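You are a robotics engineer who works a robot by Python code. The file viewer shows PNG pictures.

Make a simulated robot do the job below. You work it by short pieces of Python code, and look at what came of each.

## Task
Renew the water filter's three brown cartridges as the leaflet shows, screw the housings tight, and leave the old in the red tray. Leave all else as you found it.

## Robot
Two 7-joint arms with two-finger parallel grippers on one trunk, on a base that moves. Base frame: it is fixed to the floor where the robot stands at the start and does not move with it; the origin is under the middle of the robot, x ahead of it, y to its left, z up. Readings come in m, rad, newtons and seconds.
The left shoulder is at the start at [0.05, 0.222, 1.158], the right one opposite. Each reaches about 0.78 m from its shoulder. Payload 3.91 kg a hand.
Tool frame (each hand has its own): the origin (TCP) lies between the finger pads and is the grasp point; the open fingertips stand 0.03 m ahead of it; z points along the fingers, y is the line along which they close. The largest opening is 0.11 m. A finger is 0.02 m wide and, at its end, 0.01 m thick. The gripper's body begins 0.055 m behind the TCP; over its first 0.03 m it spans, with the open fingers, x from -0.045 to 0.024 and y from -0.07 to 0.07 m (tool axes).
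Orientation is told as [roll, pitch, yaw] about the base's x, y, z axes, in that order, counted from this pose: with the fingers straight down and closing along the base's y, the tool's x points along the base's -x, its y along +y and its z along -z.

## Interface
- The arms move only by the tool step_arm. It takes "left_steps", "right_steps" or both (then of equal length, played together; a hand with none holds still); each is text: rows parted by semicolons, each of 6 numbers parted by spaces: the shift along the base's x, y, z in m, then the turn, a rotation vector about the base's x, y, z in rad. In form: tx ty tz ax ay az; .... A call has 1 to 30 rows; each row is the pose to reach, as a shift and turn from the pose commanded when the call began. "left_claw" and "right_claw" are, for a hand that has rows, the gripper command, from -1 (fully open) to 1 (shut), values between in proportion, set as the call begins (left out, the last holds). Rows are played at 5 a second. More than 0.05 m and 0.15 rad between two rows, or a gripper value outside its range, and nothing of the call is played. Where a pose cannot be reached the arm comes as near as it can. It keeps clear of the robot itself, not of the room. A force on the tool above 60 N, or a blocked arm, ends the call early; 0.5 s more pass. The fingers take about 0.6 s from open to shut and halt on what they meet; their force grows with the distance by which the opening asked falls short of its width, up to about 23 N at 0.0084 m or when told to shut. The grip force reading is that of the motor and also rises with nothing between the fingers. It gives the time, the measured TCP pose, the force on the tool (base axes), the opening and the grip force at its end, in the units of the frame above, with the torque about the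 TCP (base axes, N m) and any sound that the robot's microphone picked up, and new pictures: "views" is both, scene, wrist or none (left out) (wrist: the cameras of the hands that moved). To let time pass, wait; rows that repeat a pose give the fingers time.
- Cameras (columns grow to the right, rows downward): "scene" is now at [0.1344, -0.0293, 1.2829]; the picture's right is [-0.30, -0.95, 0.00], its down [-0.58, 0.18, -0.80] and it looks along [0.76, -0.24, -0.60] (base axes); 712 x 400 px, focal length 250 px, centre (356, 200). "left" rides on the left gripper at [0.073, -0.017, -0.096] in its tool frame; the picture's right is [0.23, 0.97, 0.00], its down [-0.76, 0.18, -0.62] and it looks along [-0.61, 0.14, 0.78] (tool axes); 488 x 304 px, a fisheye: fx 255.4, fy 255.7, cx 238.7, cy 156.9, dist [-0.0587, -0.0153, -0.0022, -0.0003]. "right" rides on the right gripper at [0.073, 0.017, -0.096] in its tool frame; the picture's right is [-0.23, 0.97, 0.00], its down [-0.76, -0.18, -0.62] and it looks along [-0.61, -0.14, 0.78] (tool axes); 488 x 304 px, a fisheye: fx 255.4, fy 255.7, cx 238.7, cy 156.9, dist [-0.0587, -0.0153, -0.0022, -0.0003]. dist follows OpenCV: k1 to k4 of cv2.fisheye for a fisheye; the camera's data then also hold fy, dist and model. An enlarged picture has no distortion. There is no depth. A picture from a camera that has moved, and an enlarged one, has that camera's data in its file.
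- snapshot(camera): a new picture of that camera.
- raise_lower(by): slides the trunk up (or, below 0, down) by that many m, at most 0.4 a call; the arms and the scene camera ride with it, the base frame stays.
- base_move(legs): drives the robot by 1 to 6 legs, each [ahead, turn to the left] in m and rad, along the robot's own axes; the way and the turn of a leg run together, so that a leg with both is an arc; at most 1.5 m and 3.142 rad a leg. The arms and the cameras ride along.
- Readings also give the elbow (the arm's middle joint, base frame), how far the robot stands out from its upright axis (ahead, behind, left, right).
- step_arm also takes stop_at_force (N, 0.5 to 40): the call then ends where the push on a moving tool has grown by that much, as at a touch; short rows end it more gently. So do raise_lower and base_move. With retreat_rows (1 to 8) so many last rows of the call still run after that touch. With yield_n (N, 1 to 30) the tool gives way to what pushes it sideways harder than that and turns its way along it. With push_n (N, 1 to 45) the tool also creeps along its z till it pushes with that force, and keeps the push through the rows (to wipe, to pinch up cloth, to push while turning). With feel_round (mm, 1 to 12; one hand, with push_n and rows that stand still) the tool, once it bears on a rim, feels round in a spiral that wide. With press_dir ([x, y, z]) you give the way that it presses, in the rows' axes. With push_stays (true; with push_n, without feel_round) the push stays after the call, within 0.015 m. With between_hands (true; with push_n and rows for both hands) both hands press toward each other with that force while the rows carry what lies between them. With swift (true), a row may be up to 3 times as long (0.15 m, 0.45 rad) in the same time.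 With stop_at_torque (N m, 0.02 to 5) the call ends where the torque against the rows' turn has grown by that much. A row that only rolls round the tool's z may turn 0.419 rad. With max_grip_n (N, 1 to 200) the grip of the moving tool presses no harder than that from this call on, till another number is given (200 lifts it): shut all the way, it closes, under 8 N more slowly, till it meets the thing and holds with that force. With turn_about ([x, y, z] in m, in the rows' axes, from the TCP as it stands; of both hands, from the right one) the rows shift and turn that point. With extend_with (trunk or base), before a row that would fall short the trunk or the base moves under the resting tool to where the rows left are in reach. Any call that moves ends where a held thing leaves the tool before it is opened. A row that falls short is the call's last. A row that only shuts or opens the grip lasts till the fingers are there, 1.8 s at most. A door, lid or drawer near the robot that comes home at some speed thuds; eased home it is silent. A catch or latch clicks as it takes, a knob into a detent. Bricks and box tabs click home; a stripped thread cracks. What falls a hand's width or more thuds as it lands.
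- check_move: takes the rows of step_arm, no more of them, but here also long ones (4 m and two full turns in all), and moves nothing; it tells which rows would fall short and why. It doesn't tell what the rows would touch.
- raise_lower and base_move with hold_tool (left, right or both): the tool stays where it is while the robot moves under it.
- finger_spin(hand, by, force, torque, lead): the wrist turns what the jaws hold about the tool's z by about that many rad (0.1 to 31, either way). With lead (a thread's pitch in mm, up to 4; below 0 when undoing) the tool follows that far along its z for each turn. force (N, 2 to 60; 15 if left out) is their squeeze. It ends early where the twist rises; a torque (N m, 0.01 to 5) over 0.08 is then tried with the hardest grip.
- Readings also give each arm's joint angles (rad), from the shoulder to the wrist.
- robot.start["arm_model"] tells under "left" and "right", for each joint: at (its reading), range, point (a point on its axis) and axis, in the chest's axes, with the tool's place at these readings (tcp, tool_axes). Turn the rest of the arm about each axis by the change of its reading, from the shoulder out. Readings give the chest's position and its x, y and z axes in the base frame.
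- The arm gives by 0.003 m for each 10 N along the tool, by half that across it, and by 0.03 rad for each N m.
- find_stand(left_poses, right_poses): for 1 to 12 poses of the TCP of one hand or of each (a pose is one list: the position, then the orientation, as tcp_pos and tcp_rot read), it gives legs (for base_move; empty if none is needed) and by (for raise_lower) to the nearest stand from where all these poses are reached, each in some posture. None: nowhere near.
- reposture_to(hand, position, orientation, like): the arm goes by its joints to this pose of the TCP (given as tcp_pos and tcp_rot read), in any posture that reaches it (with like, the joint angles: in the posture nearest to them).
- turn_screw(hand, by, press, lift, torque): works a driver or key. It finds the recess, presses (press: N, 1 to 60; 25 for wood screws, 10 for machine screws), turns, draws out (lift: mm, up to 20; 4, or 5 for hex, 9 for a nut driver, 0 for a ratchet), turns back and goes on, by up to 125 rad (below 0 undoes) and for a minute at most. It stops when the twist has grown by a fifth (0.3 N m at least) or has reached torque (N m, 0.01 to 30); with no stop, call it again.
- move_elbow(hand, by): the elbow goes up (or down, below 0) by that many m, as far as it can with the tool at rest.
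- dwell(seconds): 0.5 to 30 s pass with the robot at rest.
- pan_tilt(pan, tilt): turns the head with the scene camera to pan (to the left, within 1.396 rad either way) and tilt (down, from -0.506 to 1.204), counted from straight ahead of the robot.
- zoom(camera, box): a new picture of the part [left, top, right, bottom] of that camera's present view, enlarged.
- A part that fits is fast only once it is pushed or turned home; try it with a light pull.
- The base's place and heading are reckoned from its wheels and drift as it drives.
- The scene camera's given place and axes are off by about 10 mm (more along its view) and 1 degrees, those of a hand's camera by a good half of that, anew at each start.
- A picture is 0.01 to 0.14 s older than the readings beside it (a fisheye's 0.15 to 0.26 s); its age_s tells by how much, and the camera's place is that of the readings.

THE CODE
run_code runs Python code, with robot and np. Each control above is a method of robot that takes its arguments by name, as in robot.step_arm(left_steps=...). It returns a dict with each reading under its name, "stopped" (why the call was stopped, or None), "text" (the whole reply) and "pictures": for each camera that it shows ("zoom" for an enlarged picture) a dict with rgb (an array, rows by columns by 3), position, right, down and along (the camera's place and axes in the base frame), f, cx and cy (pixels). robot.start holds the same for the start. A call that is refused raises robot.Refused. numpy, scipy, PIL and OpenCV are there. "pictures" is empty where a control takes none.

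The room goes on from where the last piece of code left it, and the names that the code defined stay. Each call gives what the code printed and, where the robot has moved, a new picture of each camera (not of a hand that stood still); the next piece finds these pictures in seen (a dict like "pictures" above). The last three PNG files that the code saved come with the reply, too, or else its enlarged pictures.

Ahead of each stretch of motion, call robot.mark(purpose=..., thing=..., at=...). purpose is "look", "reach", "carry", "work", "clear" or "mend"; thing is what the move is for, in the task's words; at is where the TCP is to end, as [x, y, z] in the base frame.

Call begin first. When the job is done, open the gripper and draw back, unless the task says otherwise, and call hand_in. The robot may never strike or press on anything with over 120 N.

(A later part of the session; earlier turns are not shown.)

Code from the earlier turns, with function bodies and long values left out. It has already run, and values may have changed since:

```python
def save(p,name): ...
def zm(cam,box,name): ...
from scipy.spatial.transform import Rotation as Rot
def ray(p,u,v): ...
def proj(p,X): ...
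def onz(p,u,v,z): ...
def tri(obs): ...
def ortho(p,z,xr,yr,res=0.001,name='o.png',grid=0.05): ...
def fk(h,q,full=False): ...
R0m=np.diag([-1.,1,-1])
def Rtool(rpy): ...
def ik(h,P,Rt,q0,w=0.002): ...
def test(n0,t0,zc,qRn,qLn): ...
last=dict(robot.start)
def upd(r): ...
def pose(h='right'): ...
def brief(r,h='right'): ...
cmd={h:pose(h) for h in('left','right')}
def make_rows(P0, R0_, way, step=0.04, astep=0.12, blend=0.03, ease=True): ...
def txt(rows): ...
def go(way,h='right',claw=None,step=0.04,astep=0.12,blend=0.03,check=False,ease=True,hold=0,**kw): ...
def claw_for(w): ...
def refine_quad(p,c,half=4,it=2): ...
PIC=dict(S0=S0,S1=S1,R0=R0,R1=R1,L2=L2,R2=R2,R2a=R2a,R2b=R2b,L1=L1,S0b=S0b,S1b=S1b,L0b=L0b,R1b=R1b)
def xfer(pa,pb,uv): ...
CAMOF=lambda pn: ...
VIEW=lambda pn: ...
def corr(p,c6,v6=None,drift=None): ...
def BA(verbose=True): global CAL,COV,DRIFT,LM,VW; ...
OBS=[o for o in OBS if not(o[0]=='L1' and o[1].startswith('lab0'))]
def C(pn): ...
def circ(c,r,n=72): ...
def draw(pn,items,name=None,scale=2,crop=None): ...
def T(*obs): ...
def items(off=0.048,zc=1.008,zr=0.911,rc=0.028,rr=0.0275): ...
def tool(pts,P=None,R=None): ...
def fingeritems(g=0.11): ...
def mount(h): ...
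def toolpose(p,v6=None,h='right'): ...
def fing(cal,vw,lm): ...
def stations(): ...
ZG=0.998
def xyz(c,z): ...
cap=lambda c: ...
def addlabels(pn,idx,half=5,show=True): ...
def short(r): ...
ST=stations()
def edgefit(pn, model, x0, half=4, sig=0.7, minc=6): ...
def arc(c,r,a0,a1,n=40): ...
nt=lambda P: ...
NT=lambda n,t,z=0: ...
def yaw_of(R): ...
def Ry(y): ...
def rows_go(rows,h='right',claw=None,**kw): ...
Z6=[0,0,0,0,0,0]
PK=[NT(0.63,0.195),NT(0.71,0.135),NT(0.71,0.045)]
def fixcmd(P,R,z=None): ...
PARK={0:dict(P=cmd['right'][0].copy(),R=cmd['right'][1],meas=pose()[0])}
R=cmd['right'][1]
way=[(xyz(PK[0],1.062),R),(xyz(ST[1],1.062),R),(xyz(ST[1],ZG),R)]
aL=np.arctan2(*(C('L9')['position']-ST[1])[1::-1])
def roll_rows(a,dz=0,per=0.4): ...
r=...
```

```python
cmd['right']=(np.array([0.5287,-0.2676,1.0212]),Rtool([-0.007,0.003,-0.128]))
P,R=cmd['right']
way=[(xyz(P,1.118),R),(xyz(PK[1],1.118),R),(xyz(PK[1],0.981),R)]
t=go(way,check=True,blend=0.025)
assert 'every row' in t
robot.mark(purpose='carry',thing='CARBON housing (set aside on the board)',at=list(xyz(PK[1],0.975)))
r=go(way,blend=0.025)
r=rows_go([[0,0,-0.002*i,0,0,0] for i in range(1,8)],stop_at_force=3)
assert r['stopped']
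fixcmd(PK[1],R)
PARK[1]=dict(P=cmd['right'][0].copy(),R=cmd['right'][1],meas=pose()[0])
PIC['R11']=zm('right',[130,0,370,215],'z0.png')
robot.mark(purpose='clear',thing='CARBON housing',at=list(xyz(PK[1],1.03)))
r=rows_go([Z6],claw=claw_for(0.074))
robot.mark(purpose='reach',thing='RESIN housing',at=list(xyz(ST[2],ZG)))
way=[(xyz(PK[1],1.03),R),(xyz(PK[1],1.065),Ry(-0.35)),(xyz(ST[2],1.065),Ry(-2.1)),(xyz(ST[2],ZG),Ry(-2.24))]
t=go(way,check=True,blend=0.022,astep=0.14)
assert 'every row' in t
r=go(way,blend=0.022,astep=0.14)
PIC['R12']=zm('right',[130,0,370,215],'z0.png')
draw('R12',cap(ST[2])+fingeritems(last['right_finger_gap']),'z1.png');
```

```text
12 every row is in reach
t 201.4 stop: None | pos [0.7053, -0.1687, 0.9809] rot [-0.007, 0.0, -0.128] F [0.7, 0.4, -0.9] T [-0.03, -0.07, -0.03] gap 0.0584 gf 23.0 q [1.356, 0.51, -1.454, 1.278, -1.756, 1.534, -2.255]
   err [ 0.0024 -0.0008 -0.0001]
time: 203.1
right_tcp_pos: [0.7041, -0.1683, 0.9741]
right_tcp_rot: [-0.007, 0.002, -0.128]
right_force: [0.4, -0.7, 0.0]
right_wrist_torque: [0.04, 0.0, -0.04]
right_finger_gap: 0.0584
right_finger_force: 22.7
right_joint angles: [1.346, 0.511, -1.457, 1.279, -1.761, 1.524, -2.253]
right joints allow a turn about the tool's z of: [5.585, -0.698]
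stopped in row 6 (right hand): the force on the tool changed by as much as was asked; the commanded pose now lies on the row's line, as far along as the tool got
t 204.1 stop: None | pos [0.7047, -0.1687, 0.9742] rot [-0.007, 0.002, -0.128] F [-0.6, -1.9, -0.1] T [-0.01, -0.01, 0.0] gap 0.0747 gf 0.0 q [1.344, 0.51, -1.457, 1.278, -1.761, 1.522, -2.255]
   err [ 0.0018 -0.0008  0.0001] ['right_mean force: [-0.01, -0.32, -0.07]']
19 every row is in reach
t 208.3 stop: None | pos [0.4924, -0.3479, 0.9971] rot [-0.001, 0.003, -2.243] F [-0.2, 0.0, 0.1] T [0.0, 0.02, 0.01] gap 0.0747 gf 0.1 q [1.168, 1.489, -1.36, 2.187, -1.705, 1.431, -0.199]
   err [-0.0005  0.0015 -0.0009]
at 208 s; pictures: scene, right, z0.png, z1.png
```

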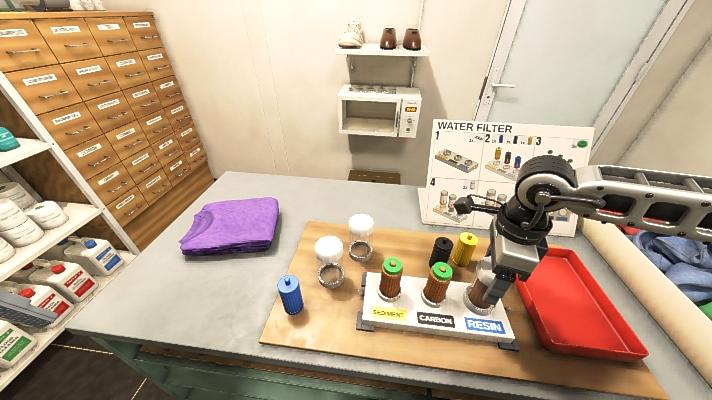

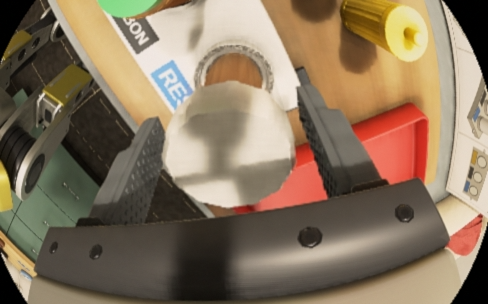

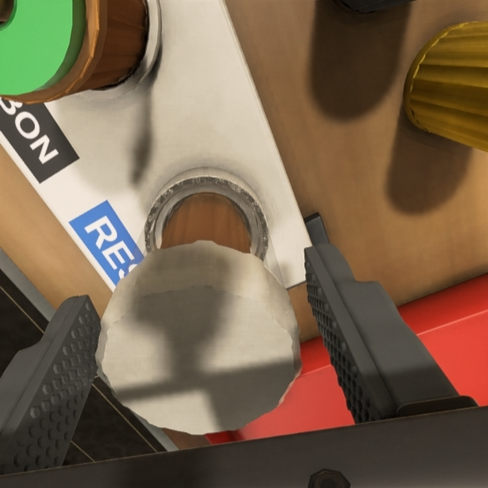

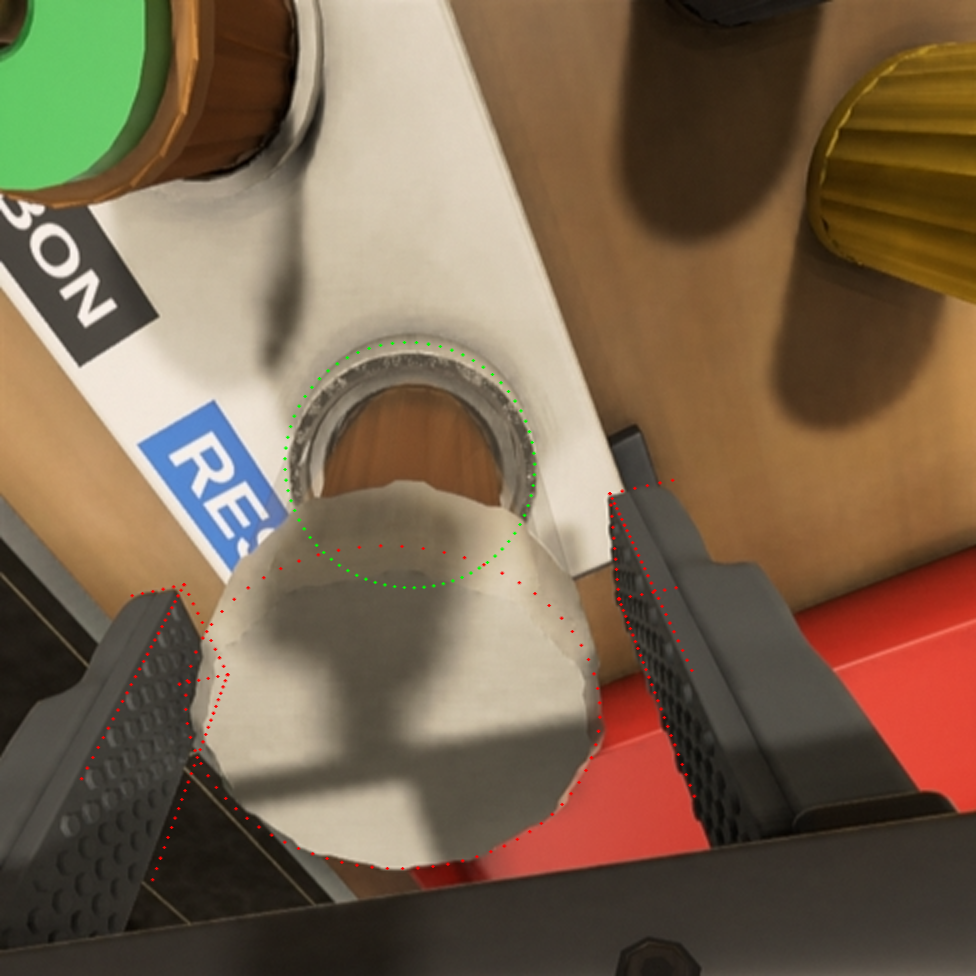

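```python
PIC['R12a']=zm('right',[325,0,445,120],'z0.png')
PIC['S12']=zm('scene',[260,205,500,345],'z0.png')
robot.mark(purpose='work',thing='RESIN housing (unscrew)',at=list(xyz(ST[2],ZG+0.009)))
r=rows_go([Z6],claw=1)
done=0
for k in range(6):
    y0=last['right_tcp_rot'][2]
    r=rows_go([[0,0,0,0,0,0.02*i] for i in range(1,11)],stop_at_torque=0.15)
    done+=last['right_tcp_rot'][2]-y0
    if not r['stopped']: break
print(done)
```

```text
t 209.3 stop: None | pos [0.4928, -0.3482, 0.9971] rot [-0.001, 0.003, -2.241] F [3.1, -0.9, 0.9] T [0.03, 0.05, -0.02] gap 0.0585 gf 22.6 q [1.168, 1.489, -1.358, 2.187, -1.705, 1.431, -0.201]
   err [-0.0001  0.0012 -0.0009] ['right_mean force: [1.47, -0.88, 0.06]']
time: 210.1
right_tcp_pos: [0.4929, -0.3481, 0.9971]
right_tcp_rot: [-0.003, 0.002, -2.229]
right_force: [1.3, -1.2, -0.8]
right_wrist_torque: [0.0, 0.01, 0.3]
right_finger_gap: 0.0585
right_finger_force: 22.8
right_joint angles: [1.164, 1.489, -1.356, 2.185, -1.705, 1.431, -0.211]
right joints allow a turn about the tool's z of: [3.142, -2.793]
stopped in row 2 (right hand): the torque grew by the amount asked; the commanded pose is now the measured one
time: 211.0
right_tcp_pos: [0.4939, -0.3478, 0.9963]
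right_tcp_rot: [-0.001, 0.004, -2.219]
right_force: [0.4, 0.3, 0.2]
right_wrist_torque: [0.01, 0.02, 0.22]
right_finger_gap: 0.0585
right_finger_force: 22.6
right_joint angles: [1.162, 1.487, -1.353, 2.183, -1.705, 1.431, -0.223]
right joints allow a turn about the tool's z of: [3.142, -2.793]
stopped in row 3 (right hand): the torque grew by the amount asked; the commanded pose is now the measured one
time: 211.9
right_tcp_pos: [0.494, -0.3479, 0.9963]
right_tcp_rot: [-0.001, 0.003, -2.206]
right_force: [-1.3, -0.6, -0.4]
right_wrist_torque: [-0.01, 0.04, 0.22]
right_finger_gap: 0.0585
right_finger_force: 23.0
right_joint angles: [1.161, 1.487, -1.351, 2.183, -1.705, 1.431, -0.236]
right joints allow a turn about the tool's z of: [3.142, -2.793]
stopped in row 3 (right hand): the torque grew by the amount asked; the commanded pose is now the measured one
time: 212.8
right_tcp_pos: [0.494, -0.3479, 0.9963]
right_tcp_rot: [-0.001, 0.003, -2.199]
right_force: [-0.7, -0.3, 0.4]
right_wrist_torque: [0.03, 0.07, 0.19]
right_finger_gap: 0.0585
right_finger_force: 22.9
right_joint angles: [1.159, 1.487, -1.349, 2.183, -1.705, 1.433, -0.244]
right joints allow a turn about the tool's z of: [3.142, -2.618]
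stopped in row 3 (right hand): the torque grew by the amount asked; the commanded pose is now the measured one
time: 213.7
right_tcp_pos: [0.494, -0.3479, 0.9963]
right_tcp_rot: [-0.002, 0.004, -2.188]
right_force: [-0.5, 0.3, 0.6]
right_wrist_torque: [-0.01, 0.02, 0.25]
right_finger_gap: 0.0585
right_finger_force: 22.9
right_joint angles: [1.155, 1.487, -1.347, 2.183, -1.705, 1.433, -0.257]
right joints allow a turn about the tool's z of: [3.142, -2.618]
stopped in row 3 (right hand): the torque grew by the amount asked; the commanded pose is now the measured one
time: 214.6
right_tcp_pos: [0.494, -0.3479, 0.9963]
right_tcp_rot: [-0.002, 0.003, -2.177]
right_force: [-0.2, 0.2, 0.4]
right_wrist_torque: [0.01, 0.03, 0.22]
right_finger_gap: 0.0585
right_finger_force: 22.9
right_joint angles: [1.154, 1.487, -1.344, 2.183, -1.705, 1.433, -0.267]
right joints allow a turn about the tool's z of: [3.142, -2.618]
stopped in row 3 (right hand): the torque grew by the amount asked; the commanded pose is now the measured one
0.06400000000000006
at 215 s; pictures: scene, right, z0.png
```

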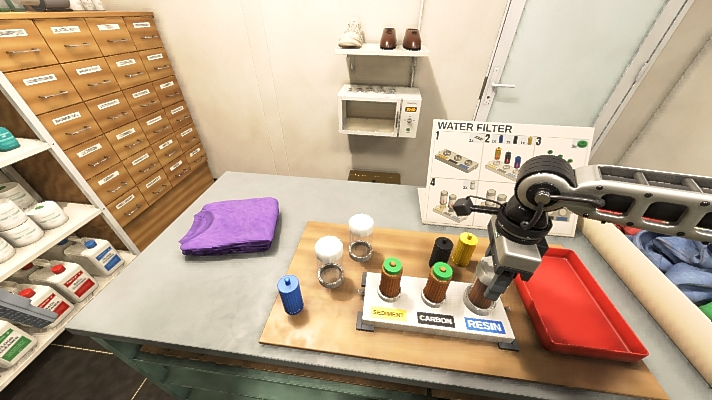

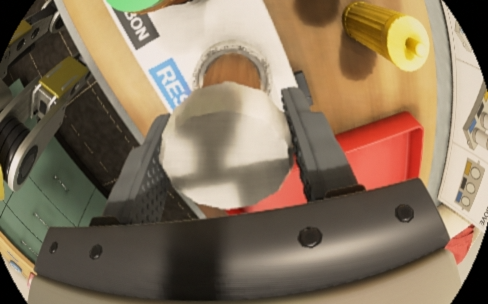

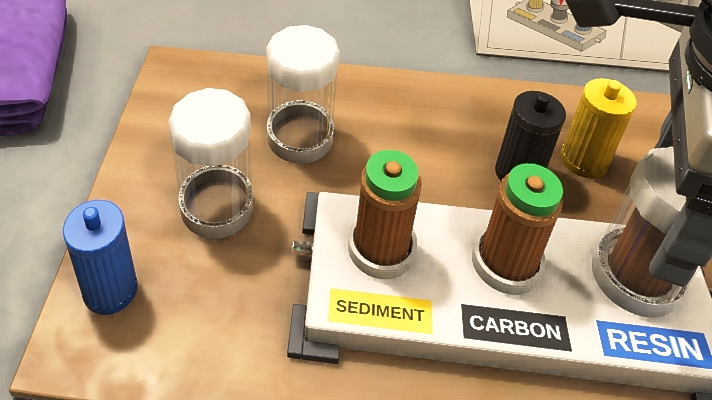

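```python
angs=np.cumsum([0.025]*4+[0.05,0.1,0.2]+[0.35]*6)
r=rows_go([[0,0,0.003*a/6.283,0,0,a] for a in angs],stop_at_torque=0.45)
print(angs[-1])
```

```text
t 218.1 stop: None | pos [0.493, -0.3499, 1.0006] rot [0.007, 0.009, 0.362] F [-6.7, -4.6, -2.4] T [0.25, 0.02, -0.03] gap 0.0585 gf 22.8 q [1.084, 1.487, -1.262, 2.178, -1.696, 1.456, -2.815]
   err [-0.001  -0.002   0.0031] []
2.5500000000000003
at 218 s; pictures: scene, right
```

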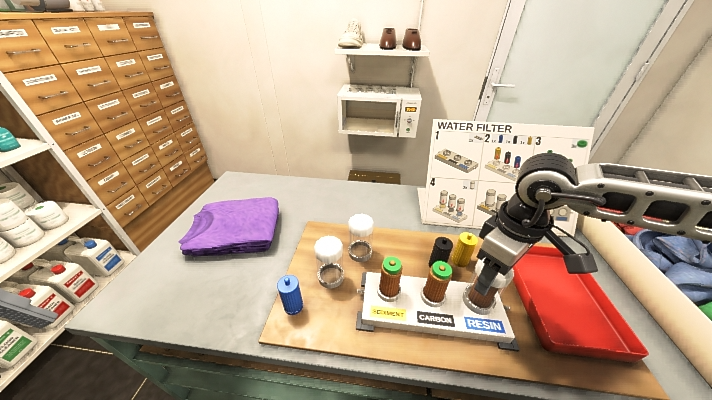

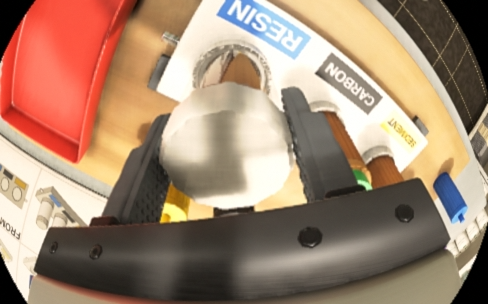

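```python
r=rows_go([Z6],claw=claw_for(0.072))
r=go([(xyz(ST[2],ZG+0.0012),Ry(-2.24))],astep=0.38,ease=False)
r=upd(robot.finger_spin(hand='right',by=-17.0,force=20,lead=-3)); short(r)
PIC['L13']=zm('left',[212,135,297,220],'z1.png')
addlabels('L13',[0,1],4,False)
aL=np.arctan2(*(C('L13')['position']-ST[2])[1::-1])
BA(False)
print(edgefit('L13',lambda x:arc(xyz(ST[2],x[0]),0.029,aL-1.0,aL+0.5),[0.9064],half=3))
```

```text
t 220.2 stop: None | pos [0.4917, -0.3495, 1.0021] rot [0.0, 0.001, 0.366] F [-0.8, 0.5, -0.5] T [0.0, -0.02, -0.02] gap 0.0725 gf 0.1 q [1.086, 1.501, -1.257, 2.192, -1.696, 1.452, -2.817]
   err [-0.0023 -0.0016  0.0046] ['right_mean force: [-0.71, 0.35, -0.23]']
t 222.7 stop: None | pos [0.493, -0.3479, 1.0032] rot [-0.004, -0.002, -2.247] F [0.0, 0.1, 0.4] T [0.0, -0.01, -0.01] gap 0.0725 gf 0.1 q [0.991, 1.485, -1.154, 2.187, -1.7, 1.47, -0.199]
   err [0.0001 0.0015 0.004 ]
time: 222.7
left_tcp_pos: [0.4786, 0.2801, 1.1135]
left_tcp_rot: [-0.002, -0.45, -1.697]
left_force: [-0.1, -0.3, 0.1]
left_wrist_torque: [0.03, -0.03, -0.01]
left_finger_gap: 0.1101
left_finger_force: 0.0
left_joint angles: [1.248, 1.539, -1.084, 2.182, 2.046, -1.482, -1.038]
left_elbow: [0.2509, 0.519, 1.2439]
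right_tcp_pos: [0.493, -0.3479, 1.0032]
right_tcp_rot: [-0.004, -0.002, -2.247]
right_force: [0.0, 0.1, 0.4]
right_wrist_torque: [0.0, -0.01, -0.01]
right_finger_gap: 0.0725
right_finger_force: 0.1
right_joint angles: [0.991, 1.485, -1.154, 2.187, -1.7, 1.47, -0.199]
right_elbow: [0.2579, -0.5151, 1.2247]
right joints allow a turn about the tool's z of: [3.142, -2.793]
trunk travel left (down, up): [-0.484, -0.002]
robot x, y, heading: [0.1685, 0.0012, -0.006]
stands out: [0.408, 0.293, 0.582, 0.581]
chest position: [0.1713, 0.0017, 1.2439]
chest axes: [[1.0, -0.0024, 0.0], [0.0024, 1.0, 0.0], [0.0, 0.0, 1.0]]
head pan, tilt: [-0.302, 0.649]
time: 289.7
right_tcp_pos: [0.4913, -0.3487, 1.0276]
right_tcp_rot: [-0.005, 0.01, -0.958]
right_force: [-0.3, 0.1, -0.8]
right_wrist_torque: [0.0, -0.01, 0.02]
right_finger_gap: 0.0586
right_finger_force: 17.9
right_joint angles: [0.552, 1.456, -0.597, 2.197, -1.665, 1.599, -1.497]
fingers rolled: -17.0
strokes: 7
stopped: it has come off its thread and is still held
(array([0.904]), 0.7992908455513141)
at 290 s; pictures: scene, right, left, z1.png
```

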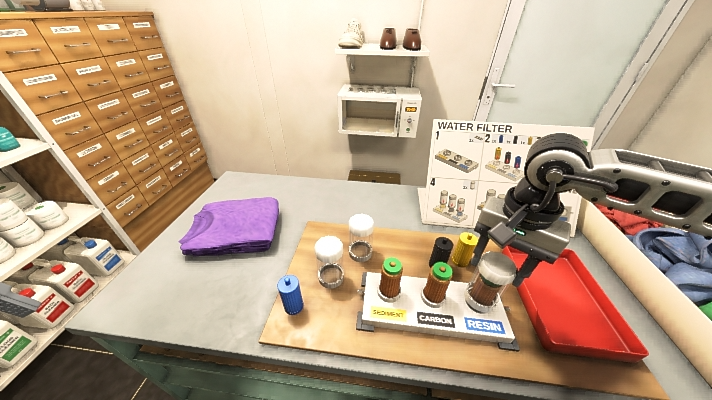

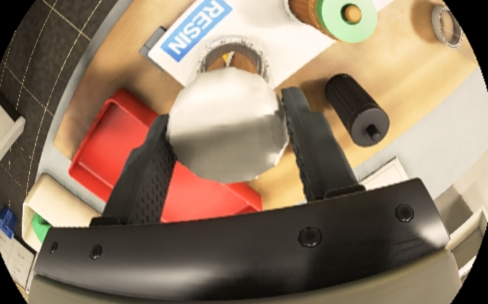

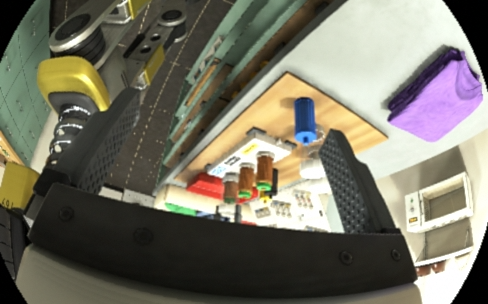

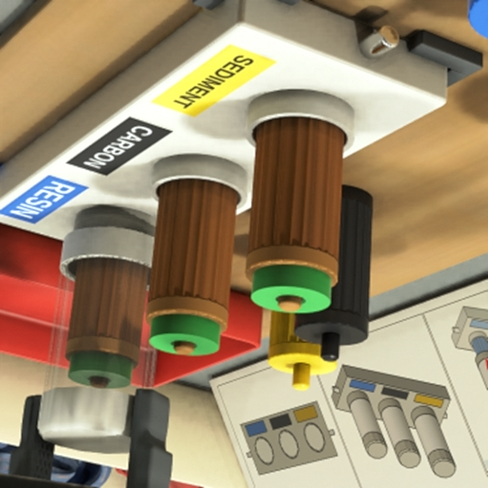

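```python
print(r['text'])
OBS=[o for o in OBS if o[0]!='L13']
BA(False)
p=C('L13'); print(proj(p,np.array([LM['lab0%d'%j] for j in range(4)])))
addlabels('L13',[0,1],4)
PIC['S13']=zm('scene',[350,220,530,350],'z0.png'); addlabels('S13',[0,1],4)
PIC['R13']=zm('right',[130,0,370,215],'z2.png')
BA(False); print(VW['L13'],VW['S13'])
print(edgefit('L13',lambda x:arc(xyz(ST[2],x[0]),0.029,aL-1.0,aL+0.5),[0.912],half=4))
draw('L13',[(circ(xyz(ST[2],z),0.029),(255,0,0)) for z in(0.8982,0.912,1.022)],'z1.png');
```

```text
time: 289.7
left_tcp_pos: [0.4807, 0.28, 1.1356]
left_tcp_rot: [-0.002, -0.45, -1.697]
left_force: [-0.1, -0.3, -0.6]
left_wrist_torque: [0.0, 0.01, 0.01]
left_finger_gap: 0.1101
left_finger_force: 0.1
left_joint angles: [1.285, 1.522, -1.038, 2.168, 2.084, -1.545, -1.005]
left_elbow: [0.2527, 0.5188, 1.2431]
right_tcp_pos: [0.4913, -0.3487, 1.0276]
right_tcp_rot: [-0.005, 0.01, -0.958]
right_force: [-0.3, 0.1, -0.8]
right_wrist_torque: [0.0, -0.01, 0.02]
right_finger_gap: 0.0586
right_finger_force: 17.9
right_joint angles: [0.552, 1.456, -0.597, 2.197, -1.665, 1.599, -1.497]
right_elbow: [0.2592, -0.5173, 1.2098]
trunk travel left (down, up): [-0.484, -0.002]
robot x, y, heading: [0.1685, 0.0012, -0.006]
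stands out: [0.382, 0.293, 0.581, 0.582]
chest position: [0.1713, 0.0017, 1.2439]
chest axes: [[1.0, -0.0024, 0.0], [0.0024, 1.0, 0.0], [0.0, 0.0, 1.0]]
head pan, tilt: [-0.302, 0.649]
fingers rolled: -17.0
strokes: 7
stopped: it has come off its thread and is still held
[[227.4146  44.0319]
 [147.6896 101.8427]
 [191.8696 117.0141]
 [274.4833  61.5326]]
L13 0 [[2.8, 0.3], [2.6, 0.1], [2.6, -0.0], [3.1, 0.1]]
L13 1 [[2.6, 0.1], [2.6, -0.2], [2.4, -0.2], [2.5, -0.0]]
S13 0 [[-0.5, 0.4], [-0.4, 0.0], [-0.4, 0.2], [-0.4, 0.3]]
S13 1 [[-0.3, 0.0], [-0.4, -0.3], [-0.4, -0.2], [-0.3, 0.1]]
[-0.0005  0.     -0.     -0.0002  0.0005 -0.0006] [-0.     -0.0001  0.      0.     -0.0001 -0.0005]
(array([0.9115]), 0.35231438422915196)
at 290 s; pictures: z0.png, z2.png, z1.png
```

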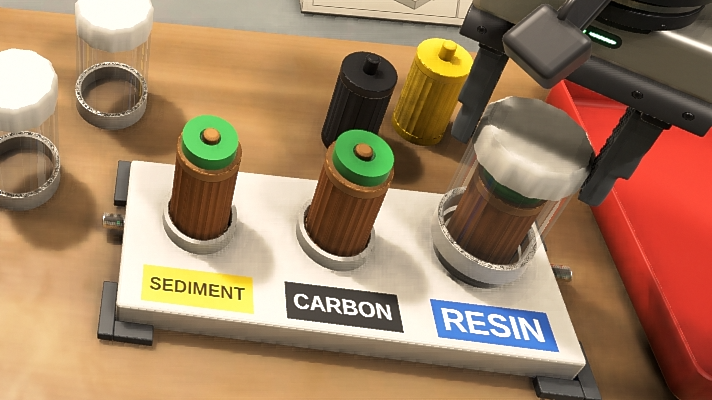

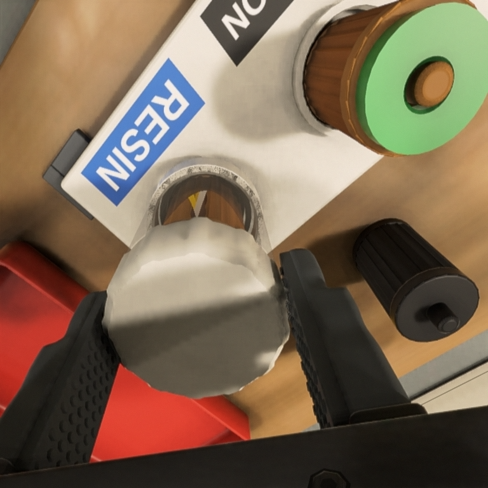

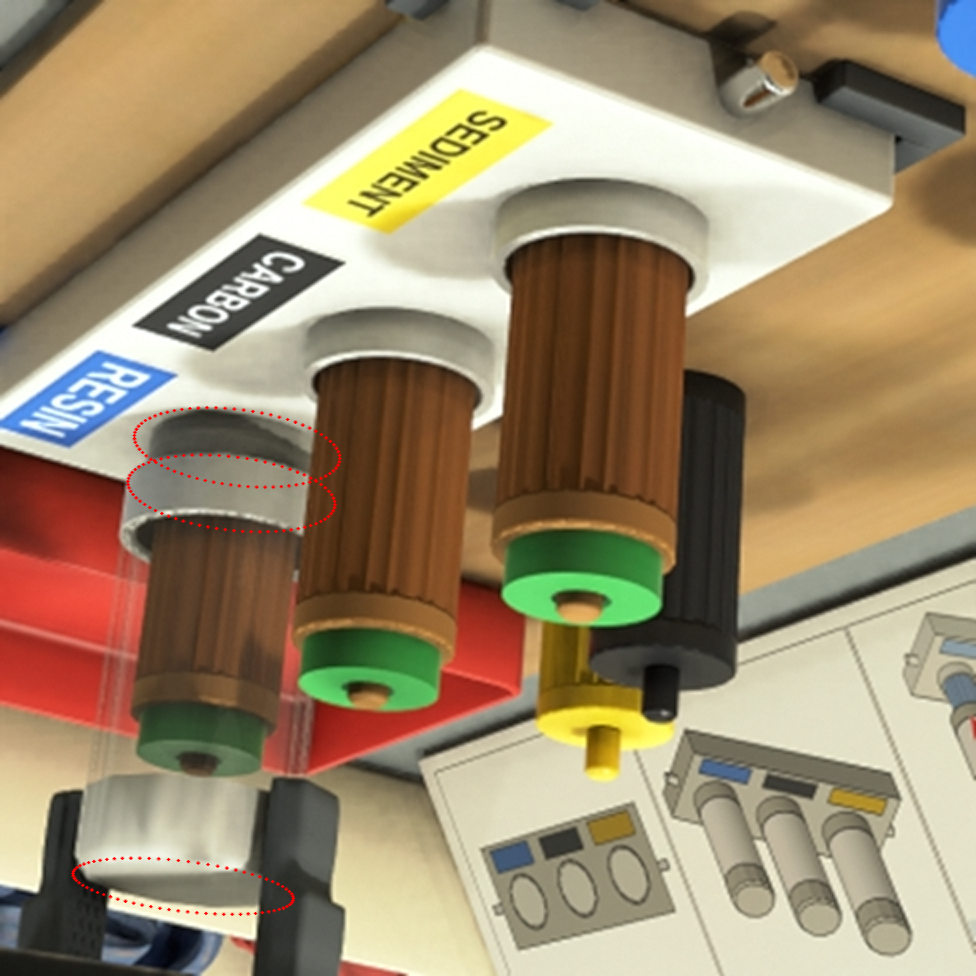

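```python
P,R=pose(); cmd['right']=(P-[0,0,0.003],R)
way=[(xyz(P,1.13),R),(xyz(PK[2],1.13),R),(xyz(PK[2],1.035),R)]
t=go(way,check=True,blend=0.025)
assert 'every row' in t
robot.mark(purpose='carry',thing='RESIN housing (set aside on the board)',at=list(xyz(PK[2],0.988)))
r=go(way,blend=0.025,claw=1)
print(last['chest position'],last['trunk travel left (down, up)'],last['left_tcp_pos'])
r=upd(robot.raise_lower(by=-(last['right_tcp_pos'][2]-0.998))); print(r['text'])
```

```text
12 every row is in reach
t 292.5 stop: None | pos [0.6683, -0.2495, 1.0386] rot [-0.005, 0.007, -0.961] F [0.6, 0.1, -1.0] T [0.01, 0.0, 0.01] gap 0.0584 gf 22.7 q [1.419, 0.808, -1.388, 1.538, -1.67, 1.644, -1.468]
   err [0.0023 0.0005 0.0036]
[0.1712, 0.0002, 1.2414] [-0.484, -0.002] [0.4809, 0.2799, 1.1357]
time: 293.4
left_tcp_pos: [0.479, 0.2818, 1.0948]
left_tcp_rot: [0.0, -0.45, -1.697]
left_force: [0.0, 0.4, 0.2]
left_wrist_torque: [0.01, -0.04, -0.04]
left_finger_gap: 0.1101
left_finger_force: 0.2
left_joint angles: [1.288, 1.522, -1.038, 2.168, 2.086, -1.545, -1.004]
left_elbow: [0.2567, 0.5188, 1.2041]
right_tcp_pos: [0.6655, -0.25, 0.9977]
right_tcp_rot: [-0.006, 0.008, -0.957]
right_force: [0.0, 0.1, -0.7]
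right_wrist_torque: [-0.01, 0.0, 0.02]
right_finger_gap: 0.0584
right_finger_force: 22.3
right_joint angles: [1.414, 0.81, -1.384, 1.541, -1.674, 1.642, -1.466]
right_elbow: [0.439, -0.4239, 1.1715]
trunk travel left (down, up): [-0.444, 0.039]
robot x, y, heading: [0.1685, 0.0012, -0.006]
stands out: [0.556, 0.293, 0.581, 0.491]
chest position: [0.1717, 0.0016, 1.2017]
chest axes: [[1.0, -0.0024, -0.0003], [0.0024, 1.0, 0.0], [0.0003, 0.0, 1.0]]
head pan, tilt: [-0.302, 0.649]
at 293 s; pictures: scene, right, left
```

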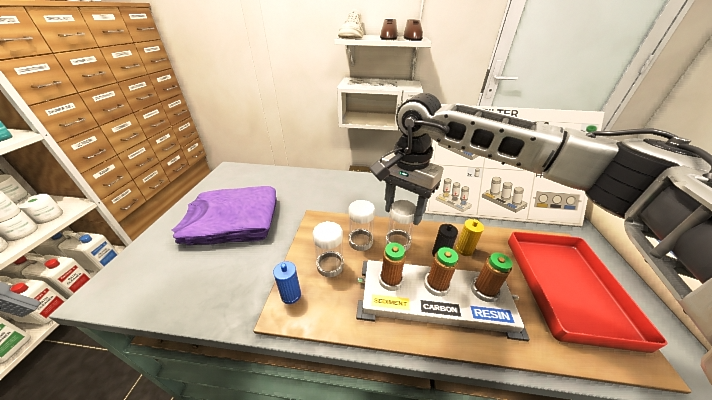

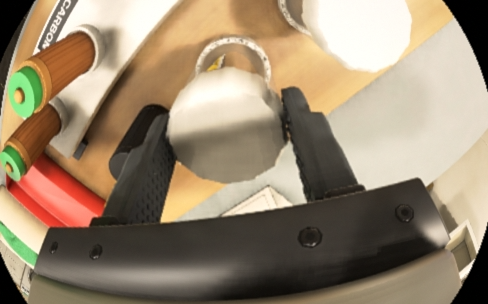

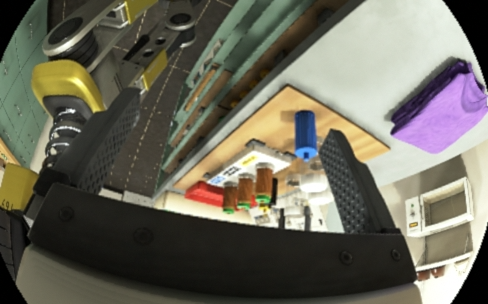

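```python
cmd['right']=(xyz(PK[2],0.9977),Rtool([-0.0055,0.008,-0.958]))
R=cmd['right'][1]
r=rows_go([[0,0,-0.002*i,0,0,0] for i in range(1,10)],stop_at_force=3)
assert r['stopped']
fixcmd(PK[2],R)
PARK[2]=dict(P=cmd['right'][0].copy(),R=cmd['right'][1],meas=pose()[0])
PIC['R14']=zm('right',[130,0,370,215],'z0.png')
robot.mark(purpose='clear',thing='RESIN housing',at=list(xyz(PK[2],1.04)))
r=rows_go([Z6],claw=claw_for(0.072))
PIC['S14']=zm('scene',[365,235,525,325],'z1.png')
PIC['L14']=zm('left',[212,135,297,220],'z2.png')
PIC['R14a']=zm('right',[0,20,120,190],'z3.png')
```

```text
time: 295.4
right_tcp_pos: [0.6659, -0.2501, 0.9874]
right_tcp_rot: [-0.006, 0.006, -0.957]
right_force: [-0.2, -0.2, -0.2]
right_wrist_torque: [0.02, 0.02, 0.0]
right_finger_gap: 0.0584
right_finger_force: 23.0
right_joint angles: [1.393, 0.806, -1.393, 1.538, -1.686, 1.62, -1.468]
right joints allow a turn about the tool's z of: [4.538, -1.396]
stopped in row 8 (right hand): the force on the tool changed by as much as was asked; the commanded pose now lies on the row's line, as far along as the tool got
t 296.7 stop: None | pos [0.6671, -0.2496, 0.989] rot [-0.006, 0.008, -0.957] F [0.4, -0.3, 0.3] T [0.04, -0.02, 0.0] gap 0.0721 gf 0.0 q [1.396, 0.806, -1.391, 1.538, -1.684, 1.623, -1.468]
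   err [0.0011 0.0004 0.0016] ['right_mean force: [-0.01, 0.0, 0.08]']
at 297 s; pictures: scene, right, z1.png, z2.png, z3.png
```

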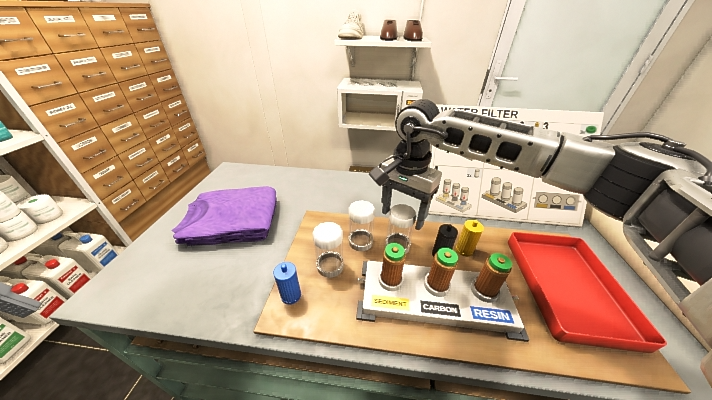

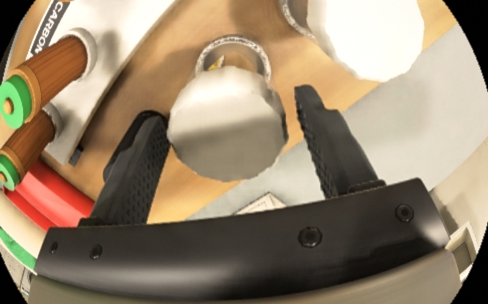

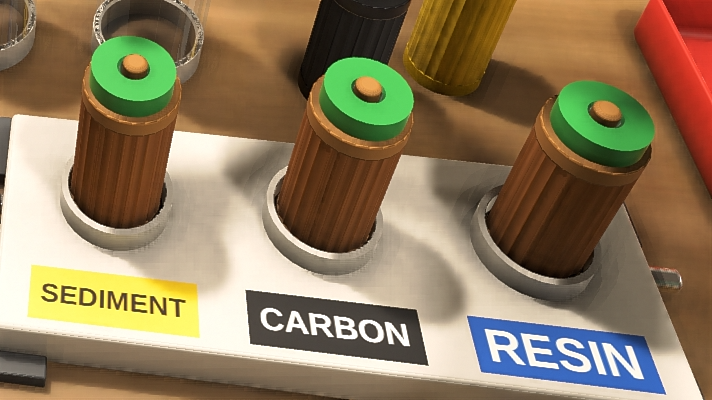

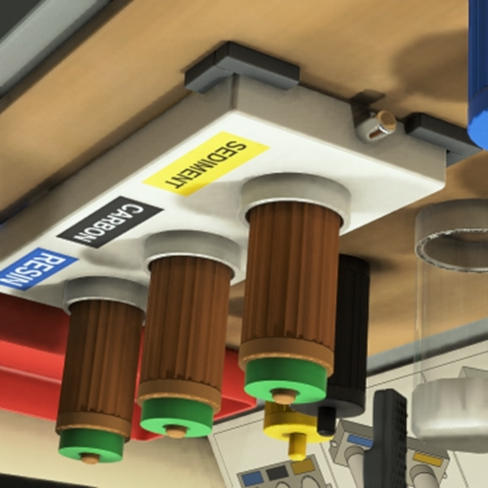

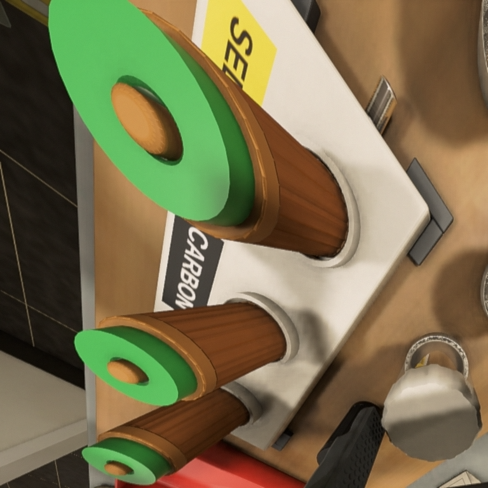

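```python
addlabels('L14',[0,1],4,False); addlabels('S14',[0,1],4,False); addlabels('R13',[2],4,False)
BA(False); ST=stations(); print(ST)
def cart(c,z0,col=(255,0,0)):
    return [(circ(xyz(c,z0+0.078),0.020),col),(circ(xyz(c,z0+0.088),0.0165),(0,0,255)),(circ(xyz(c,z0+0.092),0.004,24),(255,255,0))]
it=sum([cart(c,0.898)+[(circ(xyz(c,0.908),0.025),(0,255,255))] for c in ST],[])
draw('L14',it,'z1.png'); draw('S14',it,'z2.png'); draw('R13',it,'z3.png');
print(T(('L14',284,399),('S14',134,64),('R14a',136,114)))
print(T(('L14',175,434),('S14',367,87),('R14a',124,371),('R13',437,87)))
print(T(('L14',90,460),('S14',605,111),('R14a',114,468)))
```

```text
[array([ 0.5667, -0.185 ,  0.898 ]), array([ 0.5298, -0.2671,  0.898 ]), array([ 0.4929, -0.3492,  0.898 ])]
(array([ 0.5666, -0.1842,  0.991 ]), [0.0007555105616370778, 0.0005016066089130018, 0.0007895817411536221])
(array([ 0.5301, -0.2674,  0.9909]), [0.0003169022826596826, 0.0009762118355392391, 0.00034263453927067925, 0.0007485820663036151])
(array([ 0.4931, -0.3483,  0.9909]), [0.0002605923960520336, 0.0005452548881052998, 0.0005696040129087546])
at 297 s; pictures: z1.png, z2.png, z3.png
```

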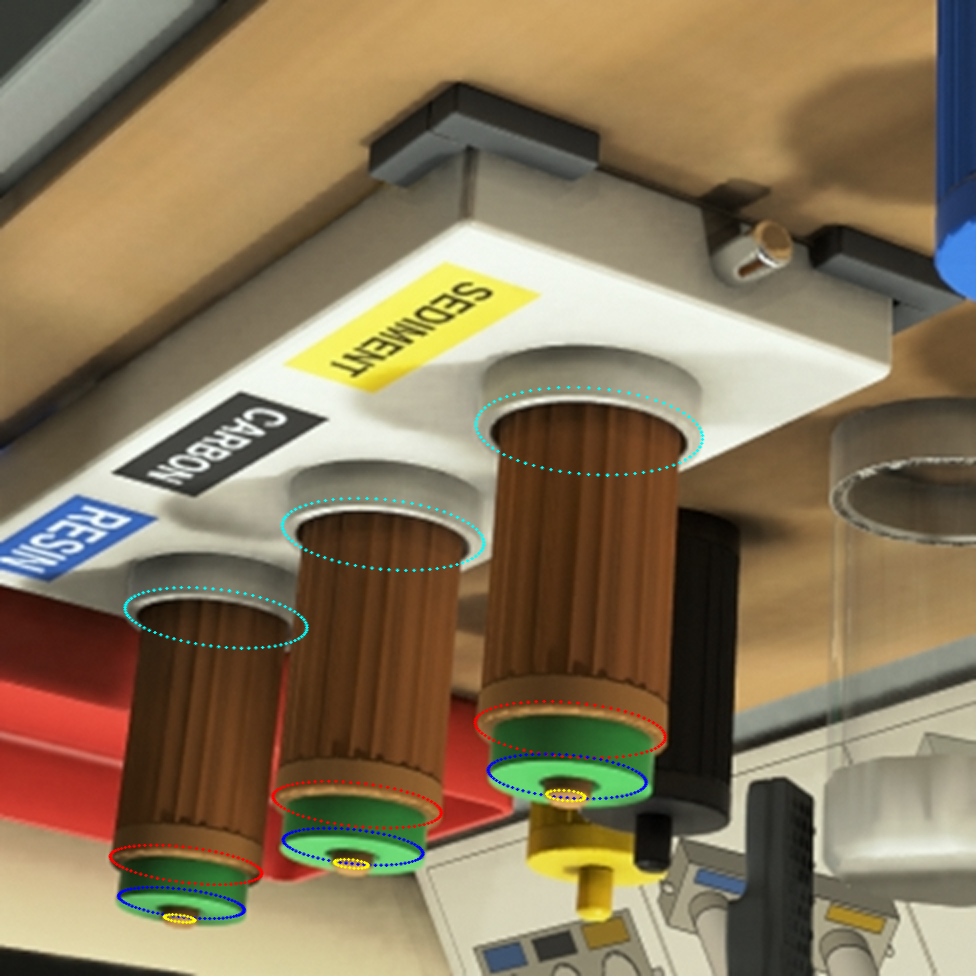

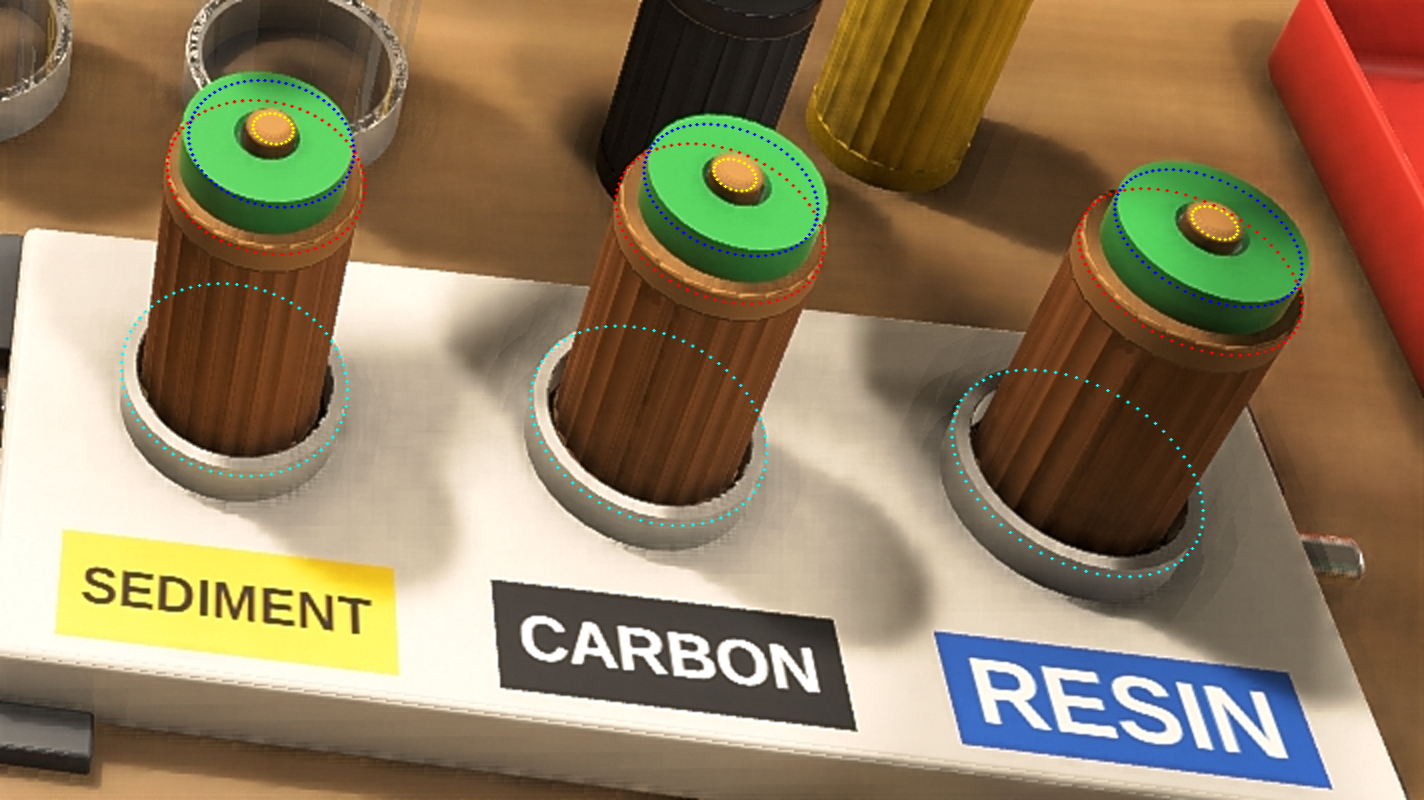

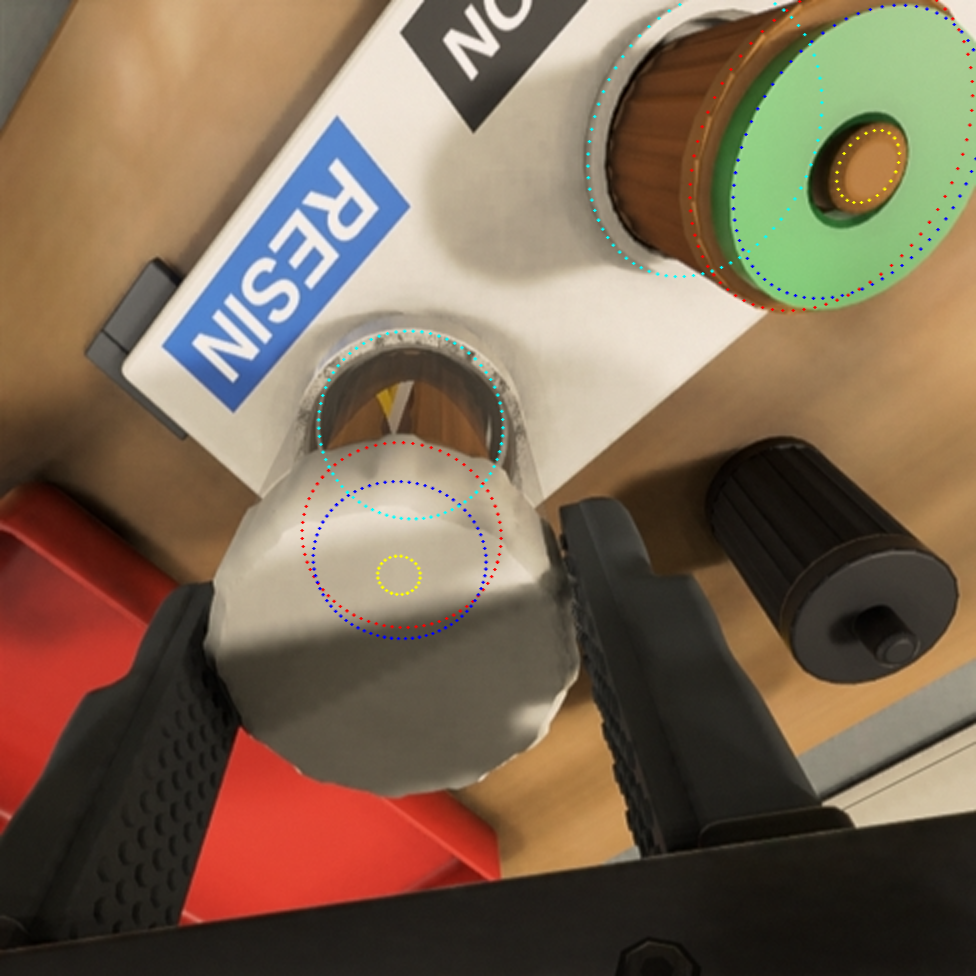

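```python
YW=-0.957; RW=Ry(YW)
cmd['right']=(np.array([0.6665,-0.2498,0.9882]),Rtool([-0.006,0.007,-0.957]))
ZR=1.0098
robot.mark(purpose='reach',thing='green ring on the old CARBON cartridge',at=list(xyz(ST[1],ZR)))
way=[(xyz(PK[2],1.045),RW),(xyz(ST[1],1.045),RW),(xyz(ST[1],ZR),RW)]
r=go(way,blend=0.02)
PIC['R15']=zm('right',[150,20,330,200],'z0.png')
PIC['L15']=zm('left',[212,135,297,220],'z0.png')
addlabels('L15',[0,1],4,False); BA(False)
def cart(c,z0,col=(255,0,0)):
    return [(circ(xyz(c,z0+0.0795),0.020),col),(circ(xyz(c,z0+0.089),0.017),(0,0,255)),(circ(xyz(c,z0+0.093),0.0045,24),(255,255,0))]
draw('R15',cart(ST[1],0.898)+fingeritems(last['right_finger_gap']),'z1.png')
draw('L15',cart(ST[1],0.898)+fingeritems(last['right_finger_gap']),'z2.png');
```

```text
t 298.5 stop: None | pos [0.5289, -0.267, 1.0117] rot [0.0, 0.002, -0.96] F [0.8, 0.8, 0.5] T [0.0, -0.04, -0.02] gap 0.0721 gf 0.0 q [1.353, 1.185, -1.326, 2.161, -1.614, 1.651, -1.22]
   err [-0.0009  0.0001  0.0019]
at 298 s; pictures: scene, right, z0.png, z1.png, z2.png
```

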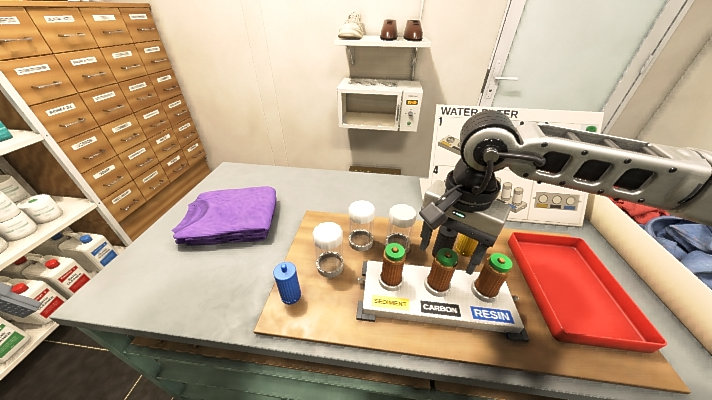

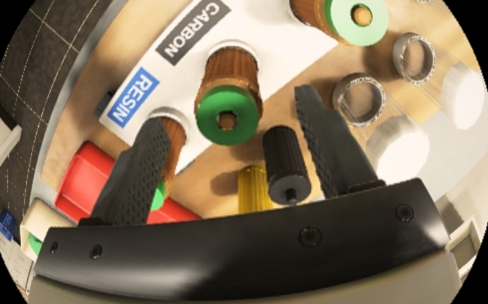

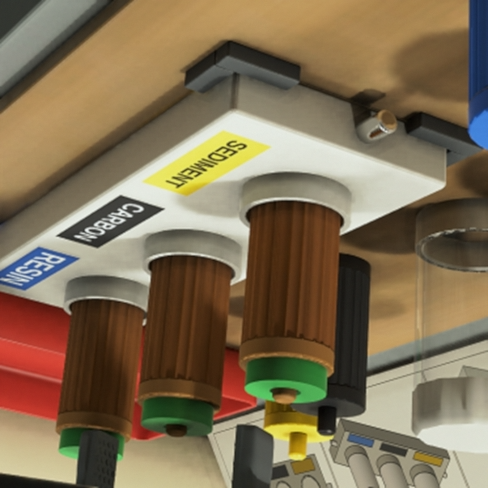

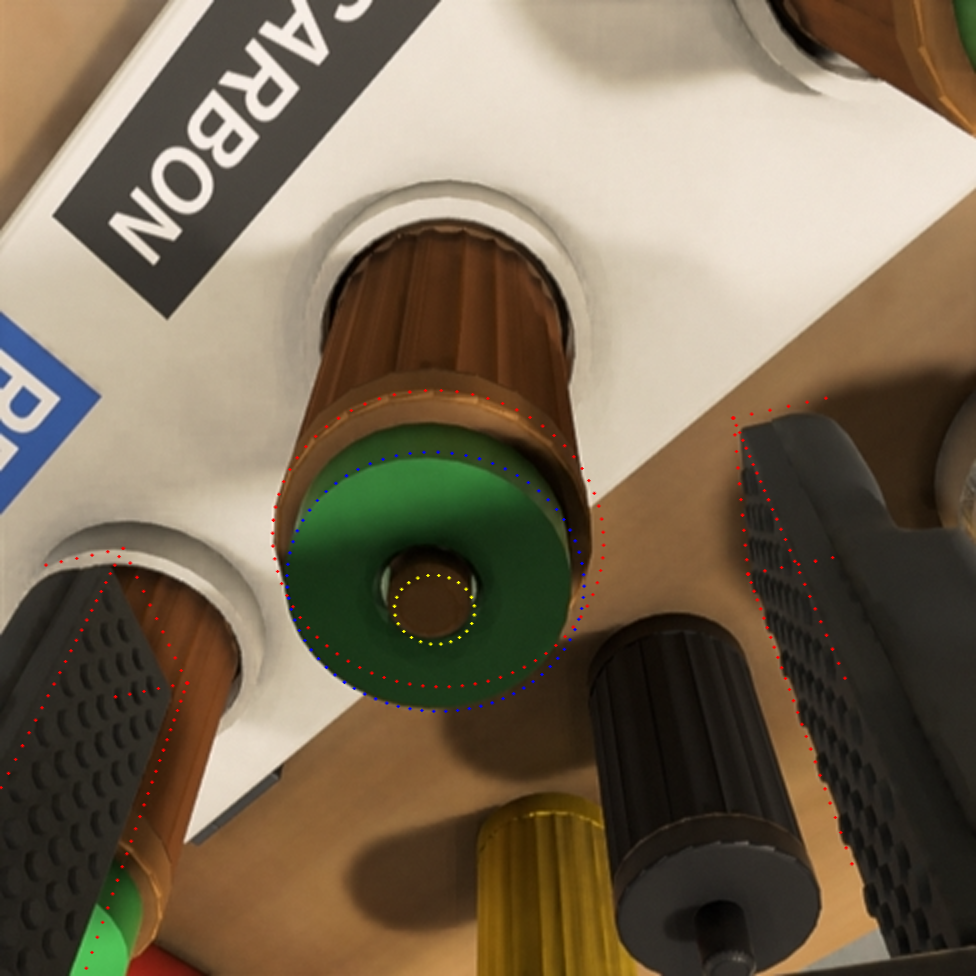

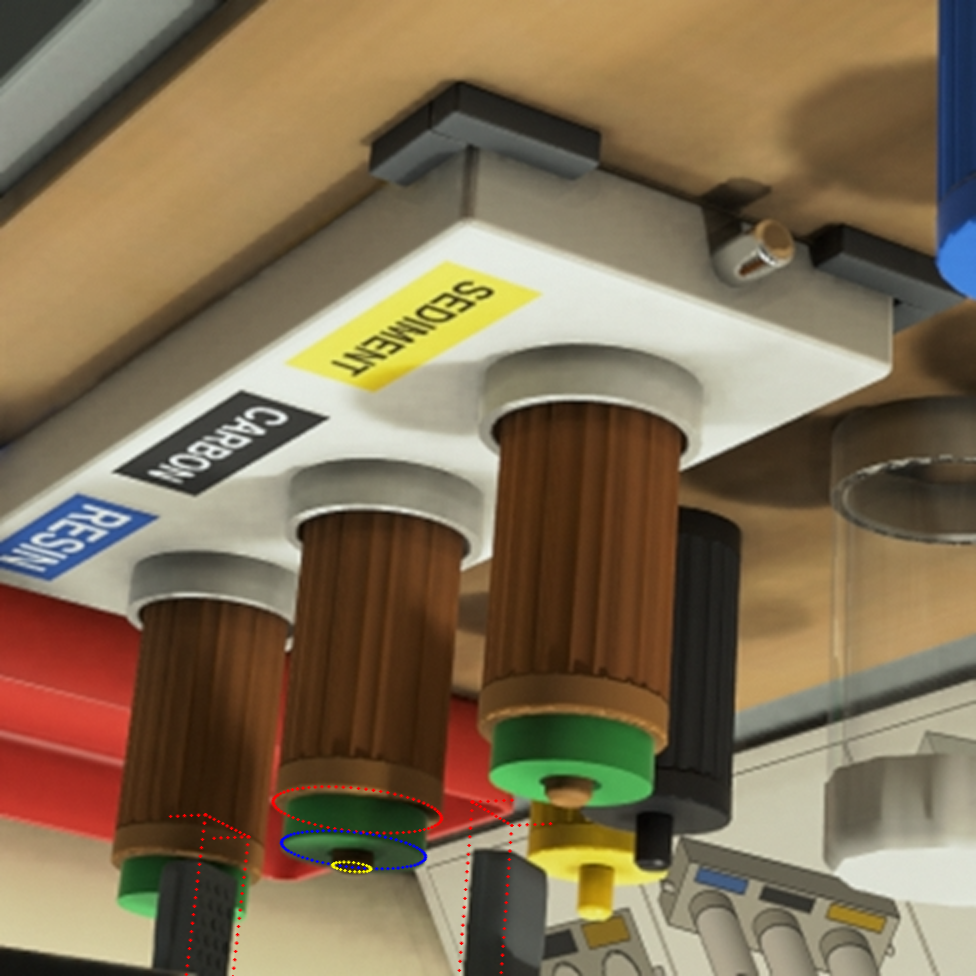

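```python
import time
OBS=[o for o in OBS if o[0]!='L15']
PIC['R15']=zm('right',[150,20,330,200],'z0.png')
PIC['L15']=zm('left',[212,135,297,220],'z0.png')
addlabels('L15',[0,1],4,False); BA(False)
P_,R_=toolpose(PIC['R15']); print(P_,Rot.from_matrix(R_@R0m.T).as_euler('xyz'),PIC['R15']['age_s'],PIC['L15']['age_s'])
draw('R15',cart(ST[1],0.898)+fingeritems(last['right_finger_gap']),'z1.png')
draw('L15',cart(ST[1],0.898)+fingeritems(last['right_finger_gap']),'z2.png');
print(robot.snapshot(camera='right')['text'])
```

```text
[ 0.5295 -0.2677  1.0107] [-0.0022  0.0002 -0.9579] 0.19 0.254
taken
at 298 s; pictures: z0.png, z1.png, z2.png
```

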